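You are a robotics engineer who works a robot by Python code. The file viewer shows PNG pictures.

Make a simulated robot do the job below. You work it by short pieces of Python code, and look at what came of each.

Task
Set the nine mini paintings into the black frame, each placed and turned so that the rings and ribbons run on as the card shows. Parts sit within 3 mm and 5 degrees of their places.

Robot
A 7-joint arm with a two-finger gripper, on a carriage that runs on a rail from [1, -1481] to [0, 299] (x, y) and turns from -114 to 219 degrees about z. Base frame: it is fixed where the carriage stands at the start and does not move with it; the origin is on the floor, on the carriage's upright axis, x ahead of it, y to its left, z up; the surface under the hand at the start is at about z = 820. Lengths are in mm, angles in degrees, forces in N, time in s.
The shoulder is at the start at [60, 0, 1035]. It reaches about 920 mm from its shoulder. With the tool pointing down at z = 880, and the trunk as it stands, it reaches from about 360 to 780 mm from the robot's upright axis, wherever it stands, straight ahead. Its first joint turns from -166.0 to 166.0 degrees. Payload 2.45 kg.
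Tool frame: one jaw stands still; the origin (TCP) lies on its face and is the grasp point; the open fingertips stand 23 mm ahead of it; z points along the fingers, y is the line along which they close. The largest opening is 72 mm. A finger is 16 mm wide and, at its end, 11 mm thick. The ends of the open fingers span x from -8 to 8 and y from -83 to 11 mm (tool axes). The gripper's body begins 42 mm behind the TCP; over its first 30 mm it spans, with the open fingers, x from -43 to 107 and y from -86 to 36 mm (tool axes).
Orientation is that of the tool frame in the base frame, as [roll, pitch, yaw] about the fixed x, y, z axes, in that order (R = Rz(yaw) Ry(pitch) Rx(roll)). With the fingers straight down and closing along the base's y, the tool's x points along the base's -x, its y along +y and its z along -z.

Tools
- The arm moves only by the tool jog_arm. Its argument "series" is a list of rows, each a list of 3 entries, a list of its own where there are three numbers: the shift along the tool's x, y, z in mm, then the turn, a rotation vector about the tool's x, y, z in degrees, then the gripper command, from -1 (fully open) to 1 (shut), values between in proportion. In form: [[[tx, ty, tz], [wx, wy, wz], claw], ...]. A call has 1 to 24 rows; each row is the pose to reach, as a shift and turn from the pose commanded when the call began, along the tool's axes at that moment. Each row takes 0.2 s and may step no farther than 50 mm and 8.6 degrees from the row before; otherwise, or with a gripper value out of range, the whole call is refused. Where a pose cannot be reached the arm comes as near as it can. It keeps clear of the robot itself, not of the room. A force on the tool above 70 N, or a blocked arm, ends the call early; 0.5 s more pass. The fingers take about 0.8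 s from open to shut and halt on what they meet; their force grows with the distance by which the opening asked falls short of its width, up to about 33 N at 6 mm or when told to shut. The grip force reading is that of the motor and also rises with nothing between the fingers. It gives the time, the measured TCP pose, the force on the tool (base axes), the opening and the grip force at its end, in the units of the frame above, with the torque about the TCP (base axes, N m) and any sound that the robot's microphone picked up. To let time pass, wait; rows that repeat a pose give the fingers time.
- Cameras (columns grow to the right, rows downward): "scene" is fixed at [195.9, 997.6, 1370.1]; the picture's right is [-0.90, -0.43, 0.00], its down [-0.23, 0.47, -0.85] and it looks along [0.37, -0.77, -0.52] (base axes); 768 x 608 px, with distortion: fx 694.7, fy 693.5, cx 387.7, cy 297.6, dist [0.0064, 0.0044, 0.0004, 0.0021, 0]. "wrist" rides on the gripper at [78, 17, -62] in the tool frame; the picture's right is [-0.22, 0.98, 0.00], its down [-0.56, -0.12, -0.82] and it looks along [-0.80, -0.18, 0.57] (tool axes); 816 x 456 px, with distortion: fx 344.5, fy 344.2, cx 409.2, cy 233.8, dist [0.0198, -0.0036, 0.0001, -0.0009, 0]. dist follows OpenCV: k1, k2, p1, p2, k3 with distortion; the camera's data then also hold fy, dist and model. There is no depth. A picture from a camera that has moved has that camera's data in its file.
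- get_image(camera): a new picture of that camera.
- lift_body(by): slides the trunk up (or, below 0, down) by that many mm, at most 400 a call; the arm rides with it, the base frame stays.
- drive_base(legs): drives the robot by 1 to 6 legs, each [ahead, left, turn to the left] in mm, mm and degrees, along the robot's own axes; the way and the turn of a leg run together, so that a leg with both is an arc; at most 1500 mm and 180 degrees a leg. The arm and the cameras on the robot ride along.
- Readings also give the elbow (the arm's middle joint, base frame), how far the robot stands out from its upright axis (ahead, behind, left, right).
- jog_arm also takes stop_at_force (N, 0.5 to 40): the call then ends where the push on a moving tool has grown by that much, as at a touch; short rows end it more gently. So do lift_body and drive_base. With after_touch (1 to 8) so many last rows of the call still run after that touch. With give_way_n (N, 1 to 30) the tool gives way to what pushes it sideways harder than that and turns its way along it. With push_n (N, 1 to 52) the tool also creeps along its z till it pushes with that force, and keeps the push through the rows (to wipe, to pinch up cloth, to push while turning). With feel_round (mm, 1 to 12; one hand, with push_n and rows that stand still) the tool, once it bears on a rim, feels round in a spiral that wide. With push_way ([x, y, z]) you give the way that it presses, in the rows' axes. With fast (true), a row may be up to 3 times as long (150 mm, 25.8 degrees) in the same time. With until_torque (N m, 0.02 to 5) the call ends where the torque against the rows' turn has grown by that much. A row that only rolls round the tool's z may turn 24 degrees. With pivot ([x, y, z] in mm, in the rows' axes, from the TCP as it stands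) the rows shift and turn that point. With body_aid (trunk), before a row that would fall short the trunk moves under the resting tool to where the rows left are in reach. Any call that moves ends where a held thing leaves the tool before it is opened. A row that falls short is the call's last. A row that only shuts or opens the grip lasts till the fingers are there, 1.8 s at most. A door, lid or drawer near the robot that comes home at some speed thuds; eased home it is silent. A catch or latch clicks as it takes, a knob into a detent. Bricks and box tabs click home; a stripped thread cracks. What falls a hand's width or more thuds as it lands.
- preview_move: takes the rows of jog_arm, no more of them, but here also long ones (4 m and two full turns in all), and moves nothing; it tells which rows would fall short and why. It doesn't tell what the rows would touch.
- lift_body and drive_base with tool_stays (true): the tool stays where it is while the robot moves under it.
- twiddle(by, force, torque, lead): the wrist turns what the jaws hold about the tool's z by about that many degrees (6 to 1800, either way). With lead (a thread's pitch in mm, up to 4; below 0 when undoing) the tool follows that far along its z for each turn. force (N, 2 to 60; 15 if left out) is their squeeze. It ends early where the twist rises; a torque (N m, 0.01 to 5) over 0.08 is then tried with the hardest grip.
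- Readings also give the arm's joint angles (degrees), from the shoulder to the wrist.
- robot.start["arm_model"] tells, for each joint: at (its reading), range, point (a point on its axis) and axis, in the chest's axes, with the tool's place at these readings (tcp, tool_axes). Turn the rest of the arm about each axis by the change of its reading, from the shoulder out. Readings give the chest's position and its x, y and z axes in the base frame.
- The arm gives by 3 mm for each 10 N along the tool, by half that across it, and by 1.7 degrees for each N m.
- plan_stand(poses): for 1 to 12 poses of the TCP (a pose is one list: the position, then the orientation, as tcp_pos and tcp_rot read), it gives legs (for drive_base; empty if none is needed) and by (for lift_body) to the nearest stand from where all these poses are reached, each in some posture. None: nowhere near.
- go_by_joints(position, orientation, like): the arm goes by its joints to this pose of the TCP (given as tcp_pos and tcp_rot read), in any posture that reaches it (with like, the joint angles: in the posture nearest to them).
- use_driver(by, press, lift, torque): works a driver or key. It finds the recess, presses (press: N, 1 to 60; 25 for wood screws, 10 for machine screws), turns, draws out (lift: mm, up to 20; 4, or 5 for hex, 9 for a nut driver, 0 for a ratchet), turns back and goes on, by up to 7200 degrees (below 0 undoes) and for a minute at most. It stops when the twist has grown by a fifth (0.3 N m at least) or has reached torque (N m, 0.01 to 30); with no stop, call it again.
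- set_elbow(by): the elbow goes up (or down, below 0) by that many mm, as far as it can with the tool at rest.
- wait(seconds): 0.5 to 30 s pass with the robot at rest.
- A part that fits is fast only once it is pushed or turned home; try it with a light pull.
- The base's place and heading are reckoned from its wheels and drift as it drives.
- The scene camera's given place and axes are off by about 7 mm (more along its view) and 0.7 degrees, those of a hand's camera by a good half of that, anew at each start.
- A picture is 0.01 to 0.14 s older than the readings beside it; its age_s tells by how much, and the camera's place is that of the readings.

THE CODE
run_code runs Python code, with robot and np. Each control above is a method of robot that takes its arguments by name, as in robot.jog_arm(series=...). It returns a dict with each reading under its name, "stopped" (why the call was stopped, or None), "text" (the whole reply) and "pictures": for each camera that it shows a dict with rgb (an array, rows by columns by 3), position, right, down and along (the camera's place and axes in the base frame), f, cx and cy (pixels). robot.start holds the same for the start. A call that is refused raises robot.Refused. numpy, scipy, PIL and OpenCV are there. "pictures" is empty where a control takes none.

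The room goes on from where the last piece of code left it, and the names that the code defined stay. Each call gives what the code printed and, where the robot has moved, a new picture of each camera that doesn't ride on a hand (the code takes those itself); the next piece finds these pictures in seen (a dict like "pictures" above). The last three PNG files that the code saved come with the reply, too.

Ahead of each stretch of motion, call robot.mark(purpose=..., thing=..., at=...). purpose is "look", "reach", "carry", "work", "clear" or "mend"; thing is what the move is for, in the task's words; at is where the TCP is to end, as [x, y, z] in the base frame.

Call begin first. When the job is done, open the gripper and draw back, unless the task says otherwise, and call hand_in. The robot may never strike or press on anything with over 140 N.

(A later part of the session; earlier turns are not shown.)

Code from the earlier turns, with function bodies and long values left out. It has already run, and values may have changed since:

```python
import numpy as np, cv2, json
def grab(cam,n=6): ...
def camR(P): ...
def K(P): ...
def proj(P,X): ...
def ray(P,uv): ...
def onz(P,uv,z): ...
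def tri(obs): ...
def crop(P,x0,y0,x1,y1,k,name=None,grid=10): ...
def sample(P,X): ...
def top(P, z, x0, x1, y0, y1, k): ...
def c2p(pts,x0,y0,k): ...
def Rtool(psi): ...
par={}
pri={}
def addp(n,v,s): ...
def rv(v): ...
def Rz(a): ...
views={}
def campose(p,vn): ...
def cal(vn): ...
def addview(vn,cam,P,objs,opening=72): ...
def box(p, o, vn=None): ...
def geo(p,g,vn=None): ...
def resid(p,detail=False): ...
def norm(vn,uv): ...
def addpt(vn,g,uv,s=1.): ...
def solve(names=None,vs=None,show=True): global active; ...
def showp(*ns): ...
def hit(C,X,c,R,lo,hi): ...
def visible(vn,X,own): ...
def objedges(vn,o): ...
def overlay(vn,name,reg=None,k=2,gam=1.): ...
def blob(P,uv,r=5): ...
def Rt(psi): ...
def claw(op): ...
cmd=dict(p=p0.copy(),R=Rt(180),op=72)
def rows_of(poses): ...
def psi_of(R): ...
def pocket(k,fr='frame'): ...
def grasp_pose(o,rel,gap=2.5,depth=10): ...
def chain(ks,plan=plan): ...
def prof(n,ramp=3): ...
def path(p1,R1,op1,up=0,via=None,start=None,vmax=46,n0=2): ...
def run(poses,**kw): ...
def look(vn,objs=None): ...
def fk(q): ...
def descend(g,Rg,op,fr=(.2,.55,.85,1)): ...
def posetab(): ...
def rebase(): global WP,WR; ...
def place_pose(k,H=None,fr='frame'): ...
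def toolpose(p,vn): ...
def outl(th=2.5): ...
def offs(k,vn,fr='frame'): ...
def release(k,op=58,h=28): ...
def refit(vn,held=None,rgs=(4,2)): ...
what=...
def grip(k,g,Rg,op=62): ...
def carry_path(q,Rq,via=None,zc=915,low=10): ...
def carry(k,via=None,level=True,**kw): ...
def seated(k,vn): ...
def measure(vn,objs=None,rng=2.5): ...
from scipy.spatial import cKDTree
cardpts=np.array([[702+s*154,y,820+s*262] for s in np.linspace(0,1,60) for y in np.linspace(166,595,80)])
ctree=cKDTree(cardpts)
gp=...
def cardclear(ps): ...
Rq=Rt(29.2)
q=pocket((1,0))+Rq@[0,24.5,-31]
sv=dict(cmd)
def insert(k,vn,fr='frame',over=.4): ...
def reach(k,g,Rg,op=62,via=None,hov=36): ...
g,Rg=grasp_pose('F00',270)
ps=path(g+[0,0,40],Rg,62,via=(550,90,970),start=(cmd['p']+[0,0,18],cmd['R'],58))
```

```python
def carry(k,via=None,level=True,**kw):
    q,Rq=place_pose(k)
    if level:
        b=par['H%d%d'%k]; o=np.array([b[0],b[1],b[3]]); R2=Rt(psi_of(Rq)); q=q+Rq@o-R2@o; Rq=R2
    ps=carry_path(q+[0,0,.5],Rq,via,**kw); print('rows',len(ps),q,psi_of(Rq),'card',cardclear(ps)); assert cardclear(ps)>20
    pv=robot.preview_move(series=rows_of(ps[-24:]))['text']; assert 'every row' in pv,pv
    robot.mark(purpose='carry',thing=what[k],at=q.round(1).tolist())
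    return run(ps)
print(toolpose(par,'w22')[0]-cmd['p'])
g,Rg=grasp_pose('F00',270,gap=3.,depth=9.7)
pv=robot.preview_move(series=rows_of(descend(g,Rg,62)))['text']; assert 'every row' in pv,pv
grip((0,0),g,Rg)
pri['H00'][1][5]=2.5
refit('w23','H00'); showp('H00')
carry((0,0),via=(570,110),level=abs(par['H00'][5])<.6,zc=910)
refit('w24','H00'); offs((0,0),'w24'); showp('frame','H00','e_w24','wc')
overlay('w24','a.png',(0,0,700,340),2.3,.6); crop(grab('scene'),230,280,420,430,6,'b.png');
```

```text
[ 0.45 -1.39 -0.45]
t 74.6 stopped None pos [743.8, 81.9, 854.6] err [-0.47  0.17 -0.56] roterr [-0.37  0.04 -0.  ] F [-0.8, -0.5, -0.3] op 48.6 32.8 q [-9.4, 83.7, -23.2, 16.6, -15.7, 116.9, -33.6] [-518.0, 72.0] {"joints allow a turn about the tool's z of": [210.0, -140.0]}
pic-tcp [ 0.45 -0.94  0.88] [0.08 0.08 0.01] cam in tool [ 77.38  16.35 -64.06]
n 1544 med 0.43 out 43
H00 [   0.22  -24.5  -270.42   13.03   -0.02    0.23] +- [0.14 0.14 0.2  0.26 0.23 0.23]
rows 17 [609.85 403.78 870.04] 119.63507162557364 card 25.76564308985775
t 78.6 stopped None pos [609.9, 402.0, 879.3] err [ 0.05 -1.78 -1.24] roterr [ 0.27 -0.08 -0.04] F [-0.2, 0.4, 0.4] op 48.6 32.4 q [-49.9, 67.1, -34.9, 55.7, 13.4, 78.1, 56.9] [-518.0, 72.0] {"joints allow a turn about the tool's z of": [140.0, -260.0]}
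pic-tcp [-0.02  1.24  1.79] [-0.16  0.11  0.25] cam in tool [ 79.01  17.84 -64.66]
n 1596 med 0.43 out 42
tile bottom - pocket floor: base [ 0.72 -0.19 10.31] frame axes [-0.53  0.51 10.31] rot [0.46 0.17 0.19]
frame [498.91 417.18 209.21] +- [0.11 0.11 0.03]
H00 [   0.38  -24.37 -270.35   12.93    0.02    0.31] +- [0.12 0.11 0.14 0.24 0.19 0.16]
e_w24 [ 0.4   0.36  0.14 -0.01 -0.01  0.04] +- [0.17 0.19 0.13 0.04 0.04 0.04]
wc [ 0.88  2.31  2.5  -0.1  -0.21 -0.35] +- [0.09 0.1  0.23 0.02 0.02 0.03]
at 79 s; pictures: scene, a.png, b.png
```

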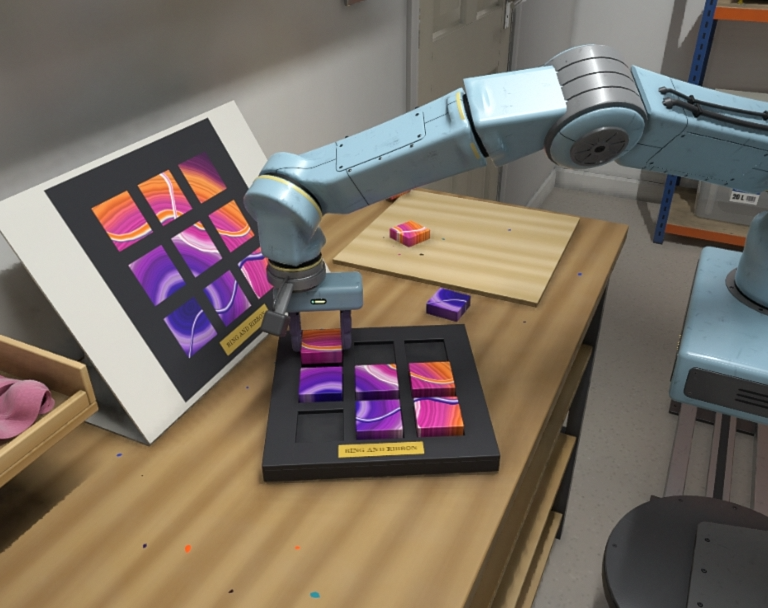

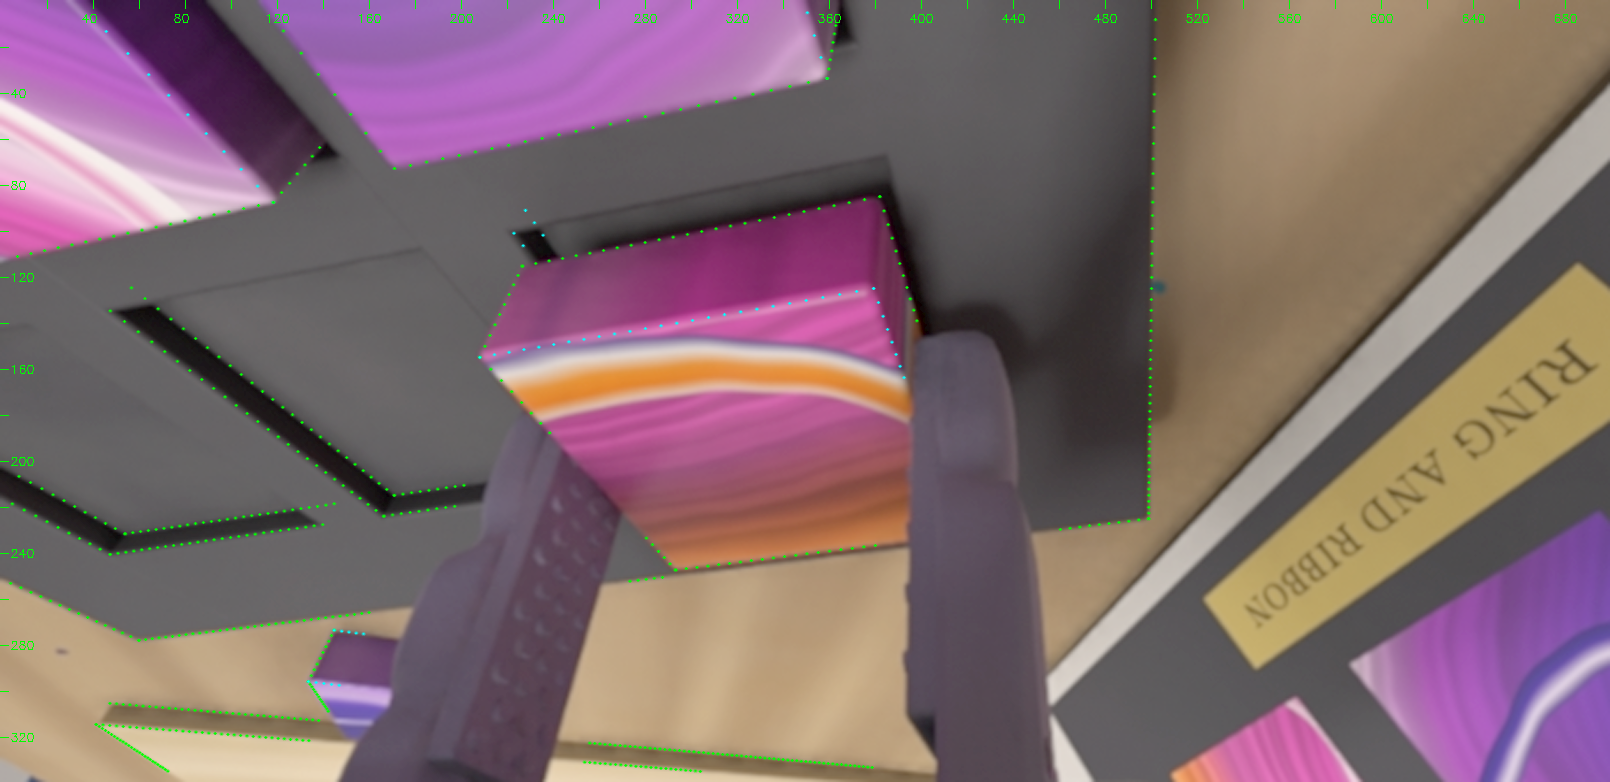

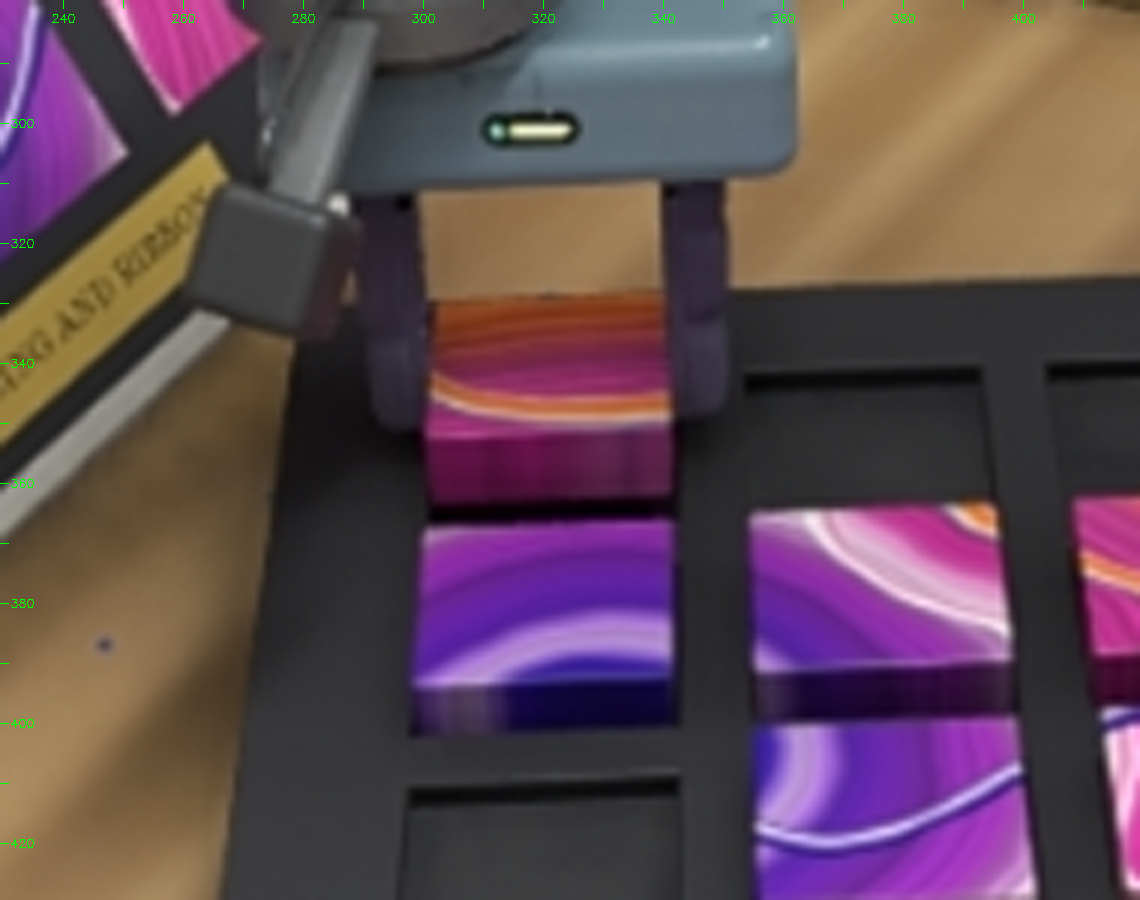

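```python
def grasp_lean(o,rel,al,gap=3.,depth=9.):
    c,R,hs,h=box(par,o); R1=R@Rt(rel); ct=c+R1@np.array([0,hs[0]+gap,depth/2]); Rg=R1@rv([0,al,0])
    return ct-Rg[:,2]*(23-depth/2),Rg
g,Rg=grasp_lean('F02',270,-9); wr=g-181*Rg[:,2]; print(g,Rg[:,2],wr,np.hypot(*wr[:2]))
ps=path(g+[0,0,40],Rg,62,via=(590,80,970),start=(cmd['p']+[0,0,18],cmd['R'],58)); pv=robot.preview_move(series=rows_of(ps+[(g,Rg,62),(g+[0,0,55],Rg,62)]))['text']; print(len(ps),cardclear(ps),pv)
assert 'every row' in pv
insert((0,0),'w24')
assert seated((0,0),'w25')
release((0,0))
reach((0,2),g,Rg,via=(590,80),hov=40)
refit('w26',rgs=(6,2.5)); showp('F02','e_w26'); overlay('w26','a.png'); print(toolpose(par,'w26')[0]-cmd['p'])
```

```text
[ 765.14 -131.4   853.96] [-0.03 -0.07 -1.  ] [ 770.66 -119.11 1034.45] 779.8093457917083
16 87.25065049422231 every row is in reach
tile bottom - pocket floor: base [ 0.72 -0.19 10.31] frame axes [-0.53  0.51 10.31] rot [0.46 0.17 0.19]
track [ 0.68 -0.54 -0.32] corr [-0.21 -0.12]
t 79.7 stopped None pos [611.2, 402.7, 870.2] err [ 1.52 -0.89  0.69] roterr [ 0.09  0.05 -0.15] F [-0.2, 0.7, 1.3] op 48.6 32.5 q [-49.9, 67.9, -34.8, 55.6, 13.9, 77.3, 57.6] [-518.0, 72.0] {"joints allow a turn about the tool's z of": [140.0, -260.0]}
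pic-tcp [-1.15  1.1  -0.23] [ 0.04 -0.1  -0.02] cam in tool [ 79.31  16.81 -62.86]
n 1640 med 0.43 out 42
tile bottom - pocket floor: base [0.6  0.36 0.42] frame axes [-0.7  -0.03  0.42] rot [ 0.39  0.15 -0.25]
t 81.2 stopped None pos [611.9, 402.7, 897.2] err [ 1.35 -1.38 -0.31] roterr [ 0.09  0.05 -0.15] F [-0.6, -0.3, 0.1] op 57.5 0.0 q [-49.9, 65.9, -35.3, 54.9, 11.8, 80.5, 57.1] [-518.0, 72.0] {"joints allow a turn about the tool's z of": [160.0, -260.0]}
rows 16 card 86.17350717383113
t 84.8 stopped None pos [765.7, -132.9, 893.0] err [ 0.56 -1.5  -0.96] roterr [0.13 0.13 0.08] F [0.7, -0.1, 0.4] op 61.5 0.0 q [3.9, 73.6, -23.9, 32.5, -8.2, 92.3, -19.6] [-518.0, 72.0] {"joints allow a turn about the tool's z of": [210.0, -160.0]}
pic-tcp [-1.34 -0.3   0.73] [0.04 0.03 0.05] cam in tool [ 78.9   16.41 -63.8 ]
n 1652 med 0.43 out 42
F02 [ 754.16 -157.83 -114.21  841.94   -0.18   10.03] +- [0.21 0.2  0.15 0.25 0.13 0.14]
e_w26 [ 0.04  0.03  0.23 -0.01 -0.02 -0.01] +- [0.19 0.22 0.21 0.07 0.07 0.07]
[-0.   -1.39 -0.17]
at 85 s; pictures: scene, c.png, a.png
```

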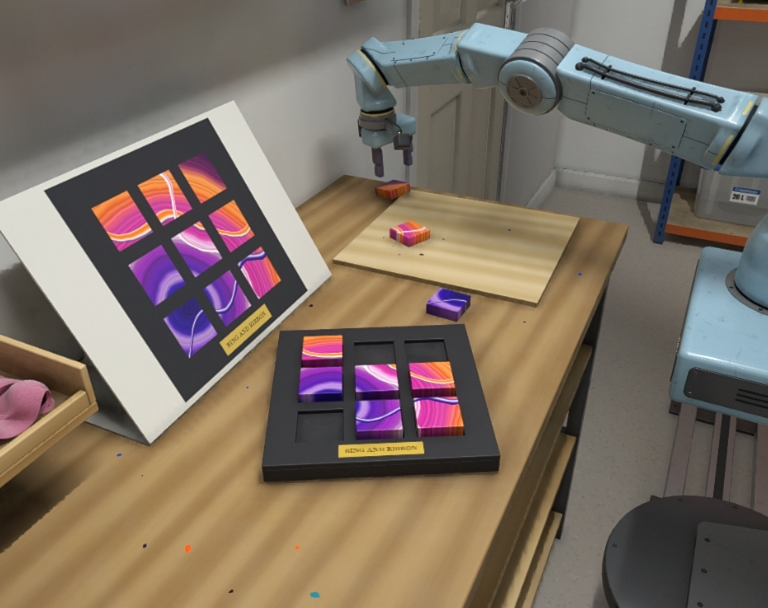

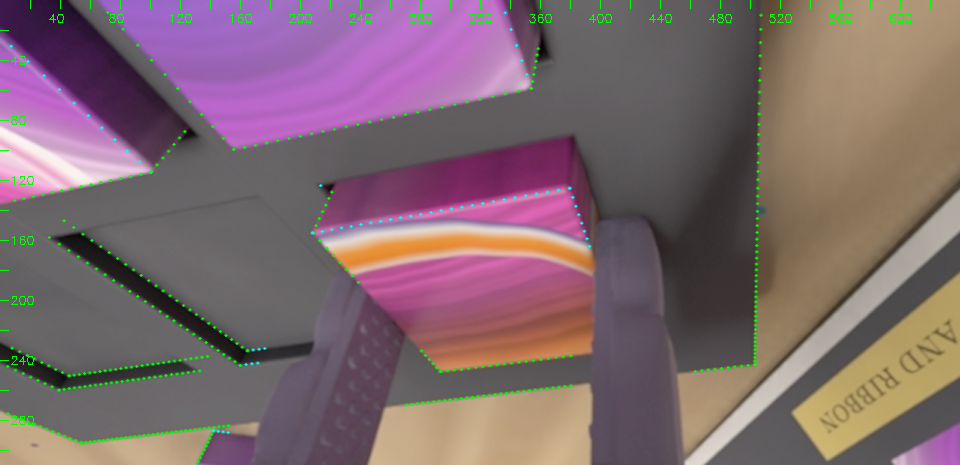

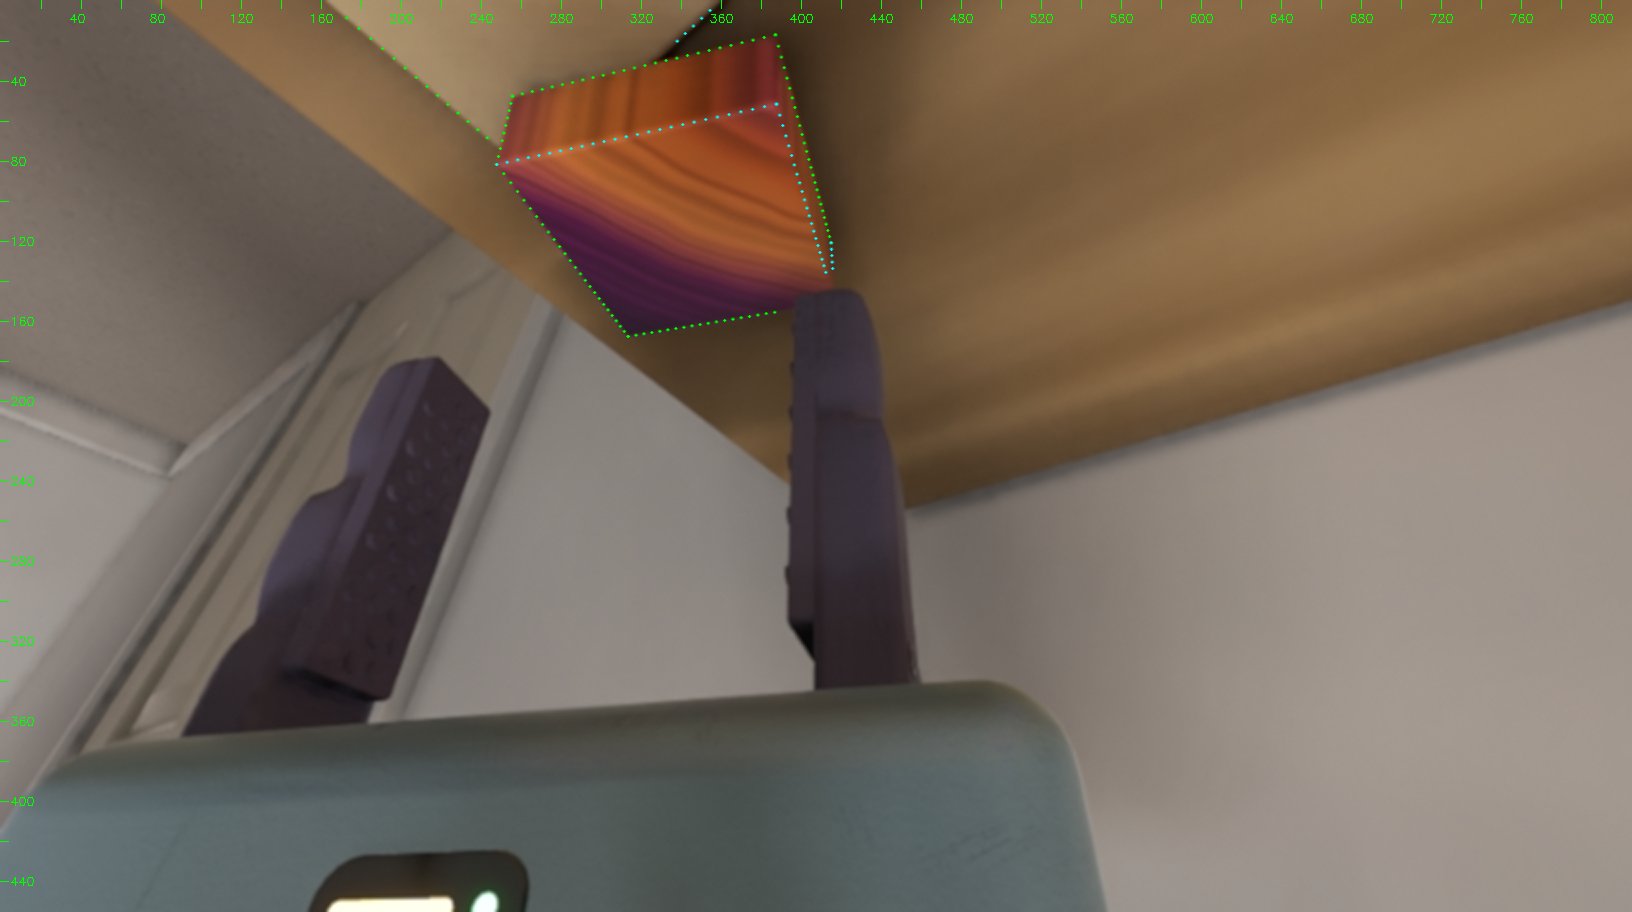

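```python
g,Rg=grasp_lean('F02',270,-8,gap=3.2,depth=9.)
pv=robot.preview_move(series=rows_of(descend(g,Rg,62)))['text']; assert 'every row' in pv,pv
grip((0,2),g,Rg)
pri['H02'][1][5]=2.5; print(par['H02'])
refit('w27','H02'); showp('H02'); overlay('w27','c.png',(150,30,500,290),3)
carry((0,2),level=False)
refit('w28','H02'); offs((0,2),'w28'); showp('frame','H02','e_w28')
overlay('w28','a.png',(0,0,700,340),2.3,.6); crop(grab('scene'),300,280,490,430,6,'b.png');
```

```text
t 87.2 stopped None pos [765.6, -132.6, 853.5] err [ 0.1  -1.27 -0.39] roterr [-0.16 -0.25  0.15] F [-0.3, -0.8, 0.3] op 48.8 32.2 q [4.1, 77.1, -23.2, 31.4, -7.2, 89.7, -18.0] [-518.0, 72.0] {"joints allow a turn about the tool's z of": [200.0, -160.0]}
[  -0.63  -24.5  -270.     14.04    0.      8.  ]
pic-tcp [-1.3   1.58  0.48] [-0.01 -0.05 -0.  ] cam in tool [ 79.73  18.21 -63.54]
n 1666 med 0.43 out 41
H02 [   0.09  -24.51 -269.95   13.98    0.06    8.56] +- [0.13 0.12 0.2  0.24 0.21 0.19]
rows 18 [493.81 341.14 870.86] 119.15306350160466 card 98.68914452982246
t 91.2 stopped None pos [494.1, 340.5, 881.2] err [ 0.29 -0.64 -0.16] roterr [-0.24 -0.06  0.14] F [-0.7, 0.0, -0.3] op 48.8 32.5 q [-66.2, 53.9, -40.7, 94.0, 18.5, 54.3, 61.0] [-518.0, 72.0] {"joints allow a turn about the tool's z of": [190.0, -290.0]}
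pic-tcp [-0.89  0.29  0.53] [-0.03  0.01 -0.1 ] cam in tool [ 78.49  16.89 -63.66]
n 1710 med 0.43 out 43
tile bottom - pocket floor: base [-0.15  0.1  10.08] frame axes [ 0.08 -0.16 10.08] rot [-0.22 -0.02  0.08]
frame [498.89 417.1  209.2 ] +- [0.1  0.1  0.03]
H02 [   0.21  -24.44 -269.96   13.83    0.04    8.54] +- [0.11 0.1  0.15 0.23 0.18 0.14]
e_w28 [-0.11  0.45 -0.37  0.01  0.05  0.01] +- [0.14 0.14 0.09 0.04 0.04 0.04]
at 91 s; pictures: scene, c.png, a.png, b.png
```

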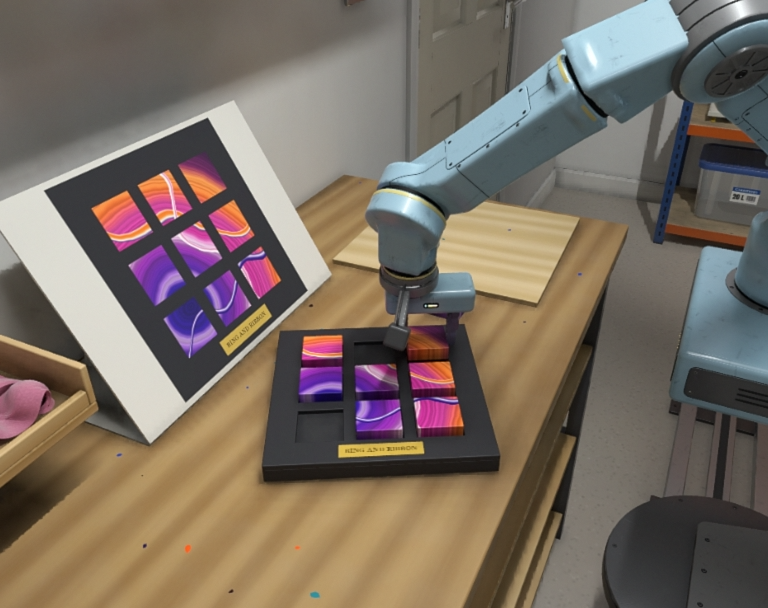

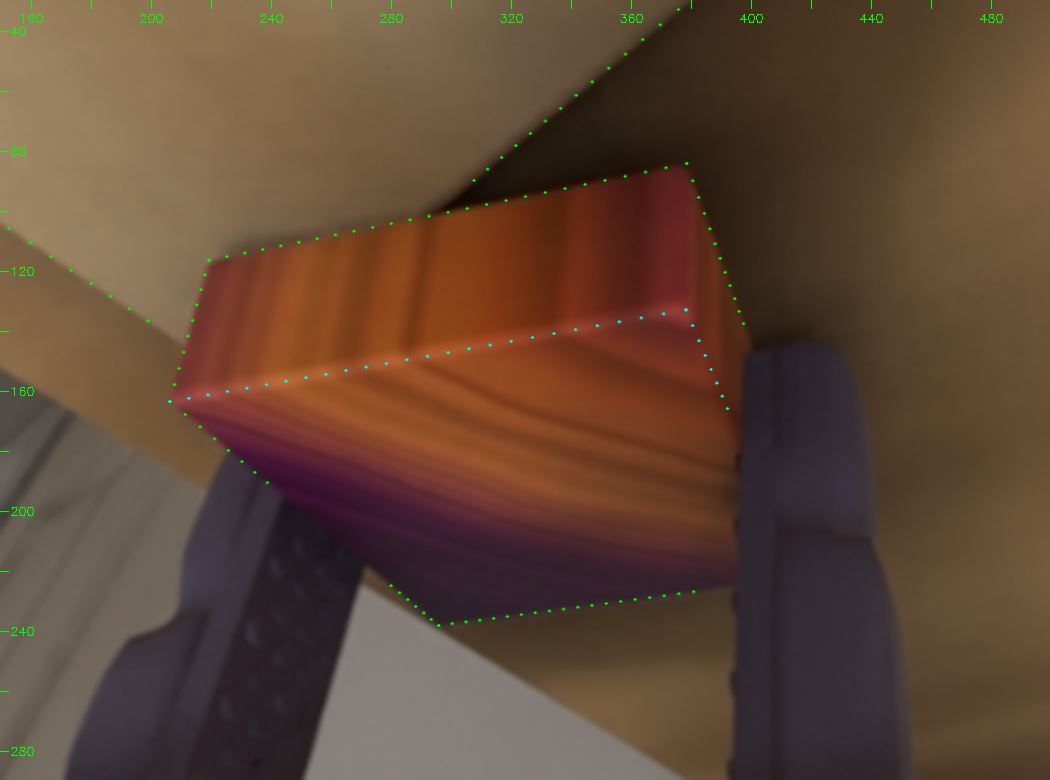

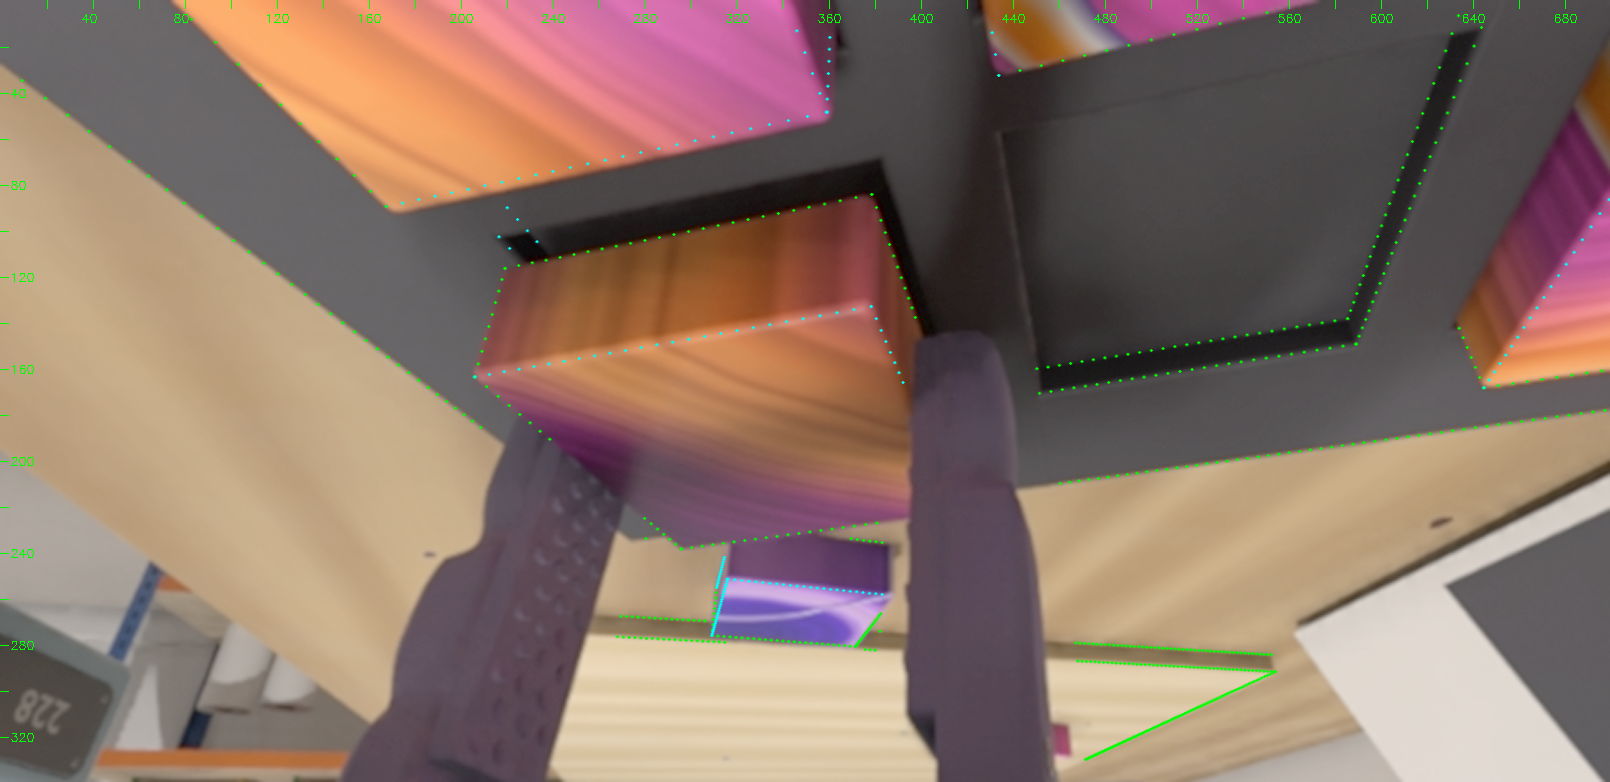

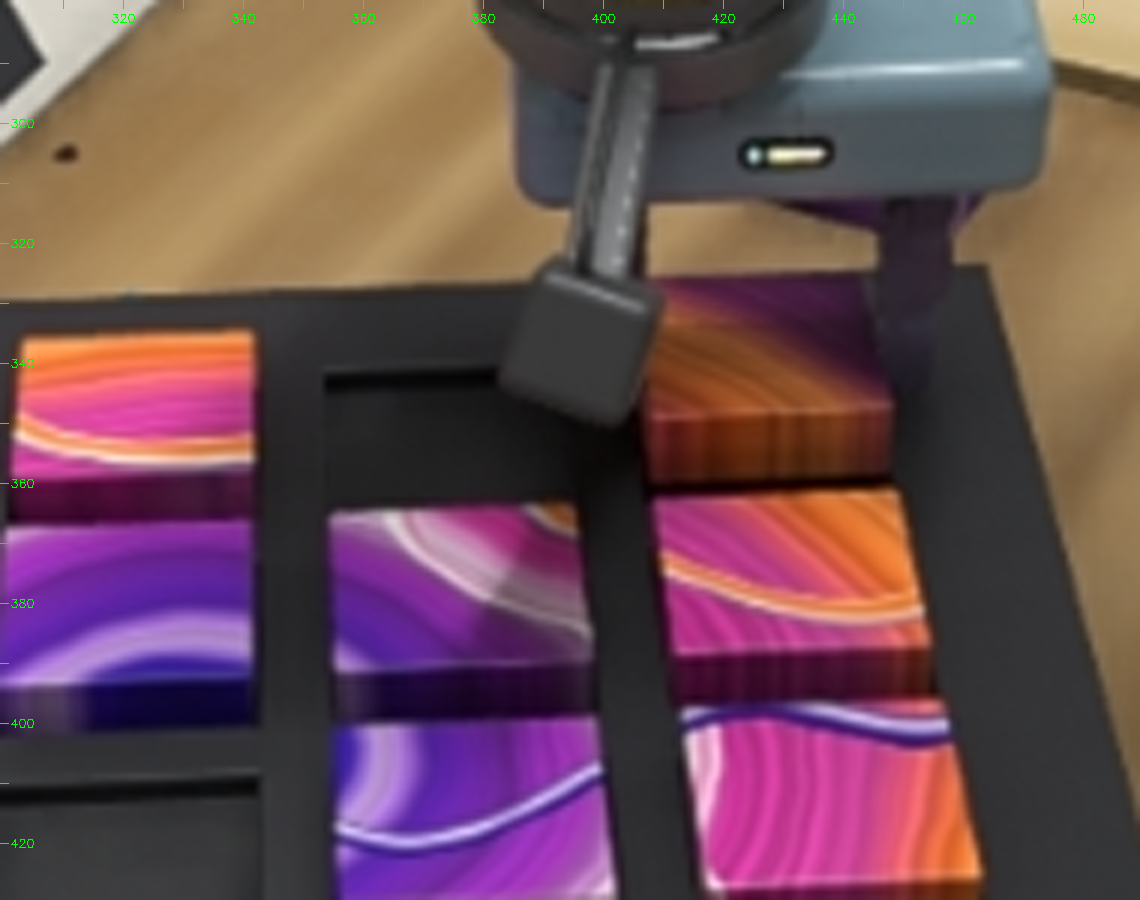

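```python
insert((0,2),'w28')
assert seated((0,2),'w29')
release((0,2))
g,Rg=grasp_pose('B01',0); reach((0,1),g,Rg)
refit('w30',rgs=(6,2.5)); showp('B01','e_w30'); overlay('w30','a.png'); print(toolpose(par,'w30')[0]-cmd['p'])
```

```text
tile bottom - pocket floor: base [-0.15  0.1  10.08] frame axes [ 0.08 -0.16 10.08] rot [-0.22 -0.02  0.08]
track [-0.15 -0.08 -0.52] corr [ 0.04 -0.06]
t 92.4 stopped None pos [494.9, 340.1, 870.9] err [ 1.03 -0.95  0.55] roterr [-0.24 -0.06  0.23] F [1.4, -0.5, 1.1] op 48.8 32.1 q [-65.8, 54.8, -40.0, 93.9, 19.4, 53.2, 60.9] [-518.0, 72.0] {"joints allow a turn about the tool's z of": [190.0, -290.0]}
pic-tcp [-0.73  0.39  0.94] [0.1  0.17 0.09] cam in tool [ 78.3   16.84 -64.34]
n 1756 med 0.43 out 43
tile bottom - pocket floor: base [0.74 0.1  0.23] frame axes [-0.69  0.27  0.23] rot [-0.2  -0.15  0.2 ]
t 93.9 stopped None pos [495.1, 341.0, 899.4] err [ 0.36 -0.53  1.04] roterr [-0.11  0.12 -0.39] F [-0.4, -0.2, -0.1] op 57.7 0.0 q [-66.4, 52.5, -41.5, 93.3, 16.6, 56.7, 61.2] [-518.0, 72.0] {"joints allow a turn about the tool's z of": [190.0, -290.0]}
rows 10 card 108.0344651984166
t 96.4 stopped None pos [649.6, 37.9, 896.5] err [ 1.   -0.58  2.31] roterr [-0.01  0.22 -0.03] F [-0.6, -0.5, -0.5] op 61.7 0.0 q [-17.2, 50.9, -22.8, 85.0, 8.3, 57.3, -5.7] [-518.0, 72.0] {"joints allow a turn about the tool's z of": [260.0, -210.0]}
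pic-tcp [-0.62  0.3  -1.25] [ 0.02 -0.03  0.1 ] cam in tool [ 78.63  17.17 -61.86]
n 1772 med 0.43 out 43
B01 [637.85  13.7  156.63] +- [0.14 0.15 0.18]
e_w30 [-0.14 -0.15 -0.01  0.08  0.    0.01] +- [0.14 0.15 0.12 0.04 0.05 0.05]
[ 0.38 -0.59  1.05]
at 96 s; pictures: scene, c.png, a.png
```

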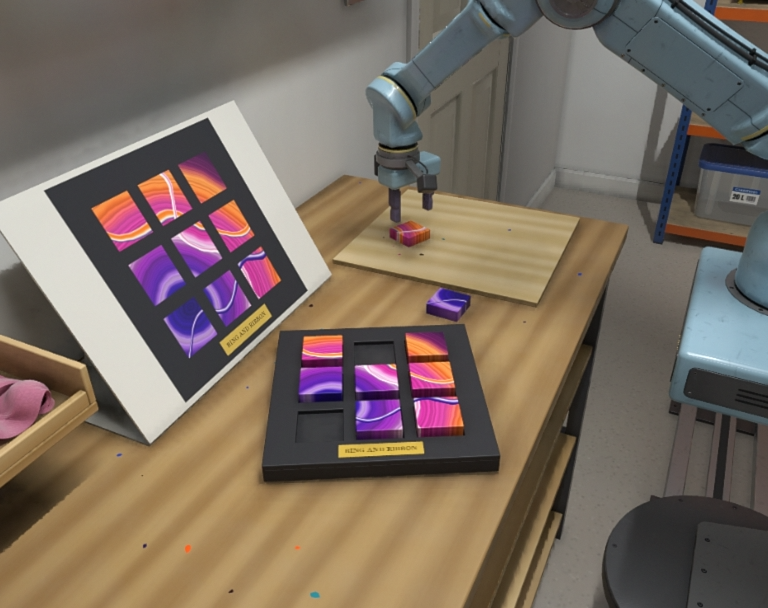

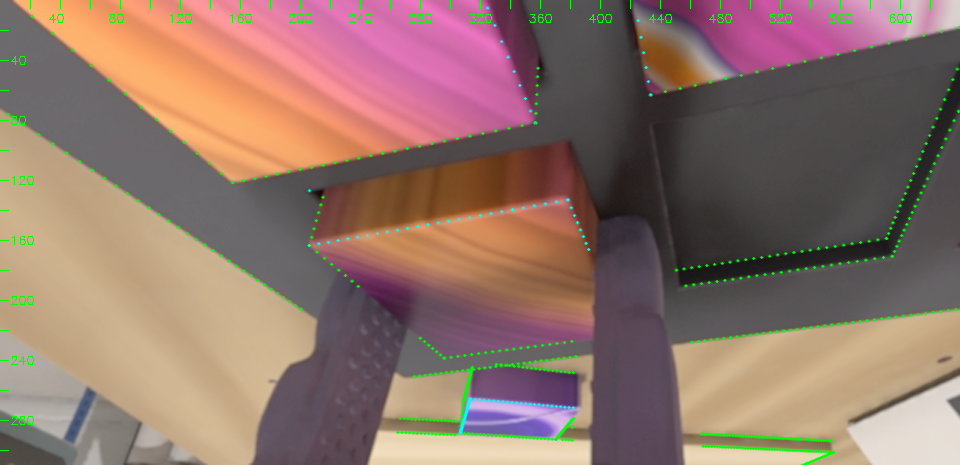

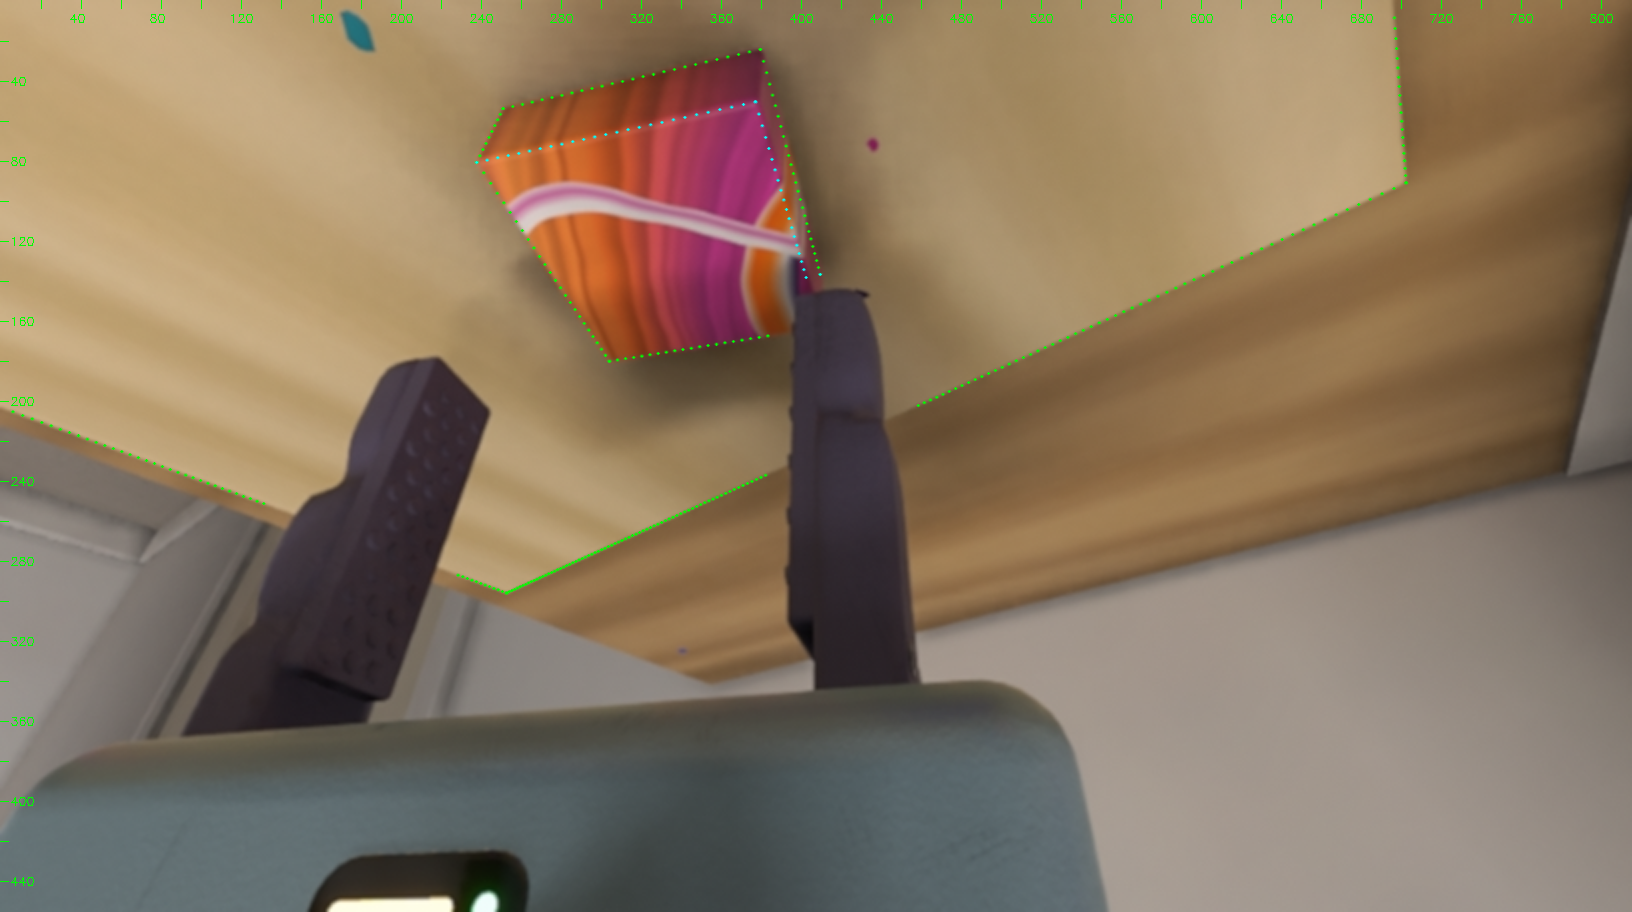

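```python
g,Rg=grasp_pose('B01',0,gap=2.5,depth=9.7)
grip((0,1),g,Rg)
refit('w31','H01'); showp('H01')
carry((0,1))
refit('w32','H01'); offs((0,1),'w32'); showp('frame','H01','e_w32')
overlay('w32','a.png',(0,0,700,340),2.3,.6); crop(grab('scene'),280,280,470,430,6,'b.png');
```

```text
t 98.7 stopped None pos [648.5, 36.5, 857.4] err [-0.13 -2.14 -1.11] roterr [ 0.03  0.32 -0.13] F [-0.1, 0.8, -0.7] op 48.6 31.9 q [-16.5, 54.1, -21.5, 85.4, 10.7, 53.0, -5.0] [-518.0, 72.0] {"joints allow a turn about the tool's z of": [260.0, -210.0]}
pic-tcp [-0.04  1.17  0.51] [-0.01 -0.1   0.09] cam in tool [ 78.53  18.23 -63.52]
n 1788 med 0.42 out 43
H01 [  0.4  -24.49  -0.1   12.75  -0.07   0.18] +- [0.13 0.12 0.18 0.23 0.23 0.22]
rows 14 [519.23 381.09 869.67] 209.2946497411158 card 90.32190053079476
t 102.0 stopped None pos [519.9, 381.4, 880.3] err [0.67 0.31 0.13] roterr [ 0.04  0.14 -0.19] F [-1.5, -0.6, -0.4] op 48.6 32.2 q [-45.7, 51.2, -10.4, 83.6, -2.8, 53.8, -12.1] [-518.0, 72.0] {"joints allow a turn about the tool's z of": [270.0, -190.0]}
pic-tcp [-0.16 -0.85 -0.52] [ 0.17  0.01 -0.03] cam in tool [ 78.53  16.52 -62.53]
n 1848 med 0.43 out 45
tile bottom - pocket floor: base [ 0.05  0.26 10.85] frame axes [-0.17 -0.21 10.85] rot [-0.04  0.11 -0.28]
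frame [498.86 417.08 209.2 ] +- [0.09 0.09 0.03]
H01 [  0.54 -24.4   -0.15  12.66   0.05   0.08] +- [0.11 0.1  0.15 0.21 0.2  0.17]
e_w32 [-0.37  0.57 -0.08 -0.09 -0.03 -0.  ] +- [0.12 0.12 0.09 0.03 0.04 0.04]
at 102 s; pictures: scene, a.png, b.png
```

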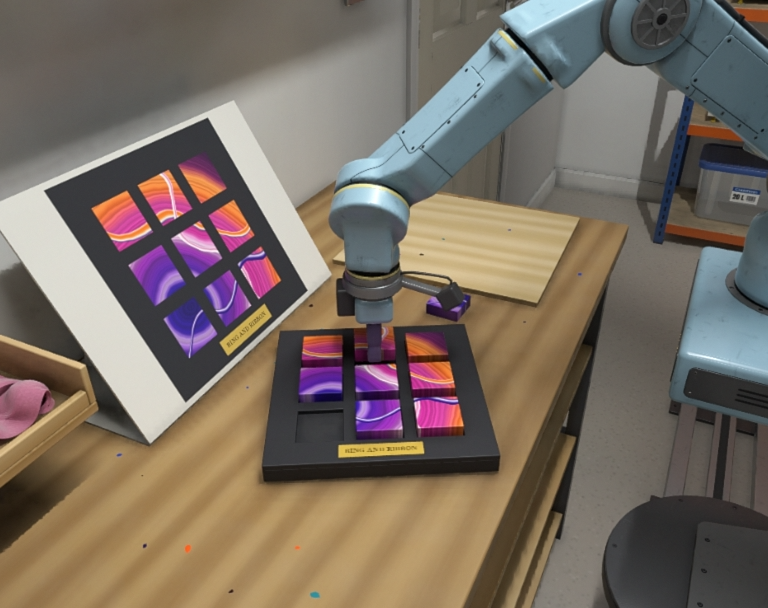

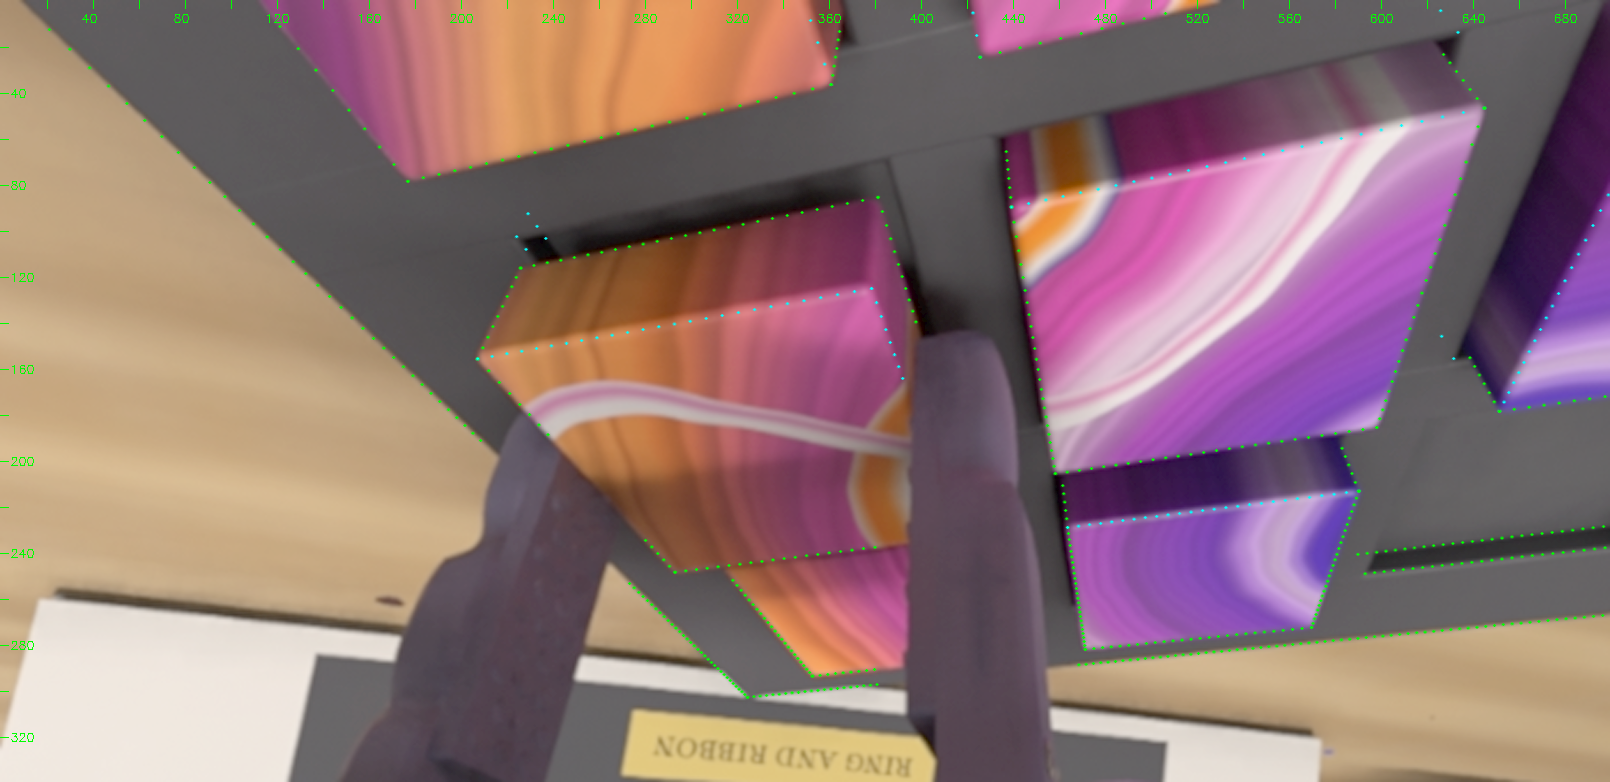

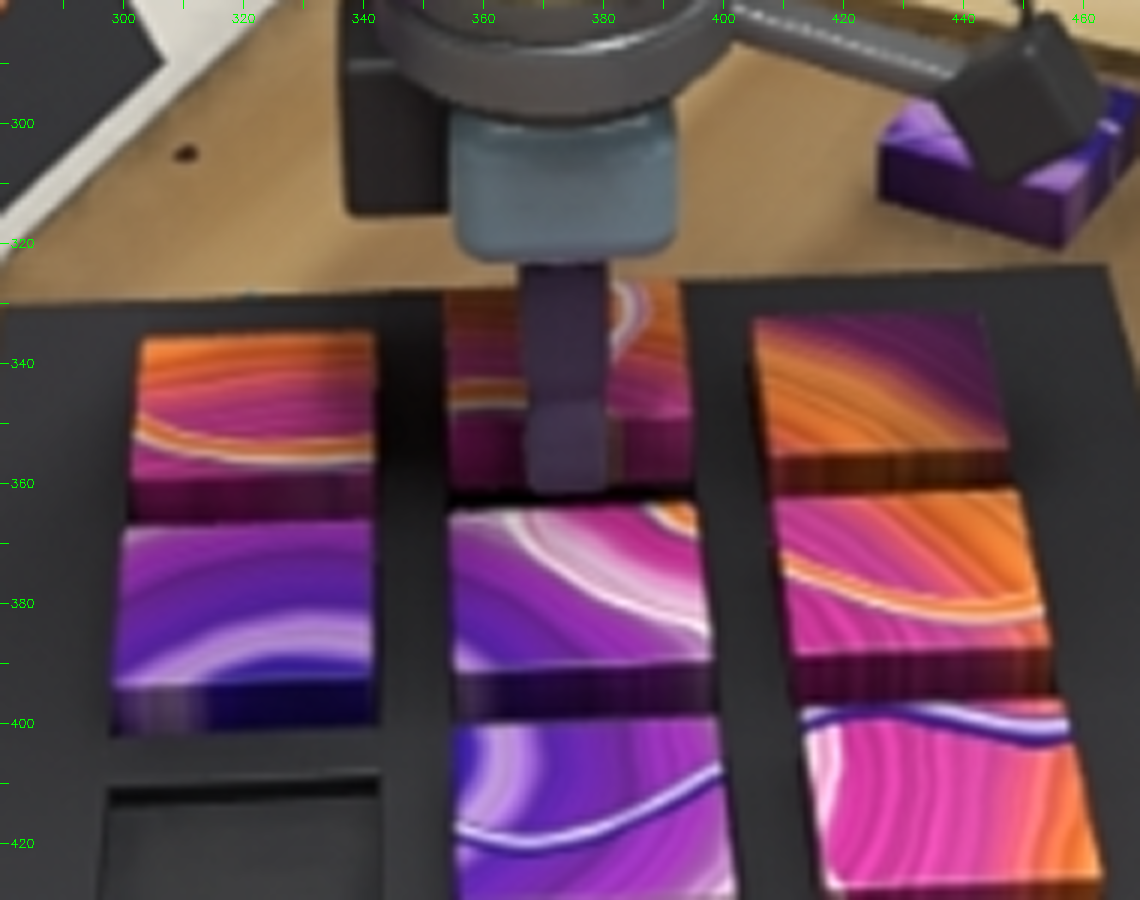

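```python
insert((0,1),'w32')
assert seated((0,1),'w33')
release((0,1))
g,Rg=grasp_pose('T20',90); reach((2,0),g,Rg,hov=40)
refit('w34',rgs=(6,2.5)); showp('T20','e_w34'); overlay('w34','a.png'); print(toolpose(par,'w34')[0]-cmd['p'])
```

```text
tile bottom - pocket floor: base [ 0.05  0.26 10.85] frame axes [-0.17 -0.21 10.85] rot [-0.04  0.11 -0.28]
track [0.25 0.28 0.24] corr [0.14 0.05]
t 103.1 stopped None pos [519.5, 380.5, 869.3] err [ 0.24 -0.58  0.14] roterr [0.17 0.1  0.03] F [0.5, 1.0, 0.6] op 48.6 33.2 q [-45.5, 52.2, -10.0, 83.7, -2.5, 52.6, -12.2] [-518.0, 72.0] {"joints allow a turn about the tool's z of": [270.0, -190.0]}
pic-tcp [0.89 0.75 0.02] [-0.07 -0.   -0.01] cam in tool [ 76.73  17.59 -63.14]
n 1900 med 0.43 out 44
tile bottom - pocket floor: base [0.25 0.28 0.32] frame axes [-0.36 -0.13  0.32] rot [ 0.07 -0.03  0.19]
t 104.6 stopped None pos [518.8, 381.8, 896.1] err [ 0.03 -0.15 -1.06] roterr [0.09 0.05 0.03] F [0.1, 0.1, 0.1] op 57.7 0.0 q [-45.9, 49.7, -10.4, 83.5, -4.0, 55.9, -12.6] [-518.0, 72.0] {"joints allow a turn about the tool's z of": [270.0, -190.0]}
rows 9 card 134.42499837921025
t 106.9 stopped None pos [472.2, 187.1, 889.6] err [ 1.36 -0.15 -0.45] roterr [0.3  0.09 0.07] F [0.8, 0.1, 0.3] op 61.7 0.1 q [-19.4, 35.9, 6.4, 116.8, -15.7, 32.0, -64.6] [-518.0, 72.0] {"joints allow a turn about the tool's z of": [360.0, -140.0]}
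pic-tcp [-2.69  1.22  0.9 ] [-0.06  0.03 -0.05] cam in tool [ 76.69  20.07 -64.07]
n 1932 med 0.42 out 44
T20 [497.98 186.21 177.72] +- [0.1  0.11 0.1 ]
e_w34 [ 0.09 -0.22 -0.18 -0.05 -0.03  0.05] +- [0.16 0.14 0.16 0.05 0.06 0.03]
[ 0.34 -0.28  0.01]
at 107 s; pictures: scene, c.png, a.png
```

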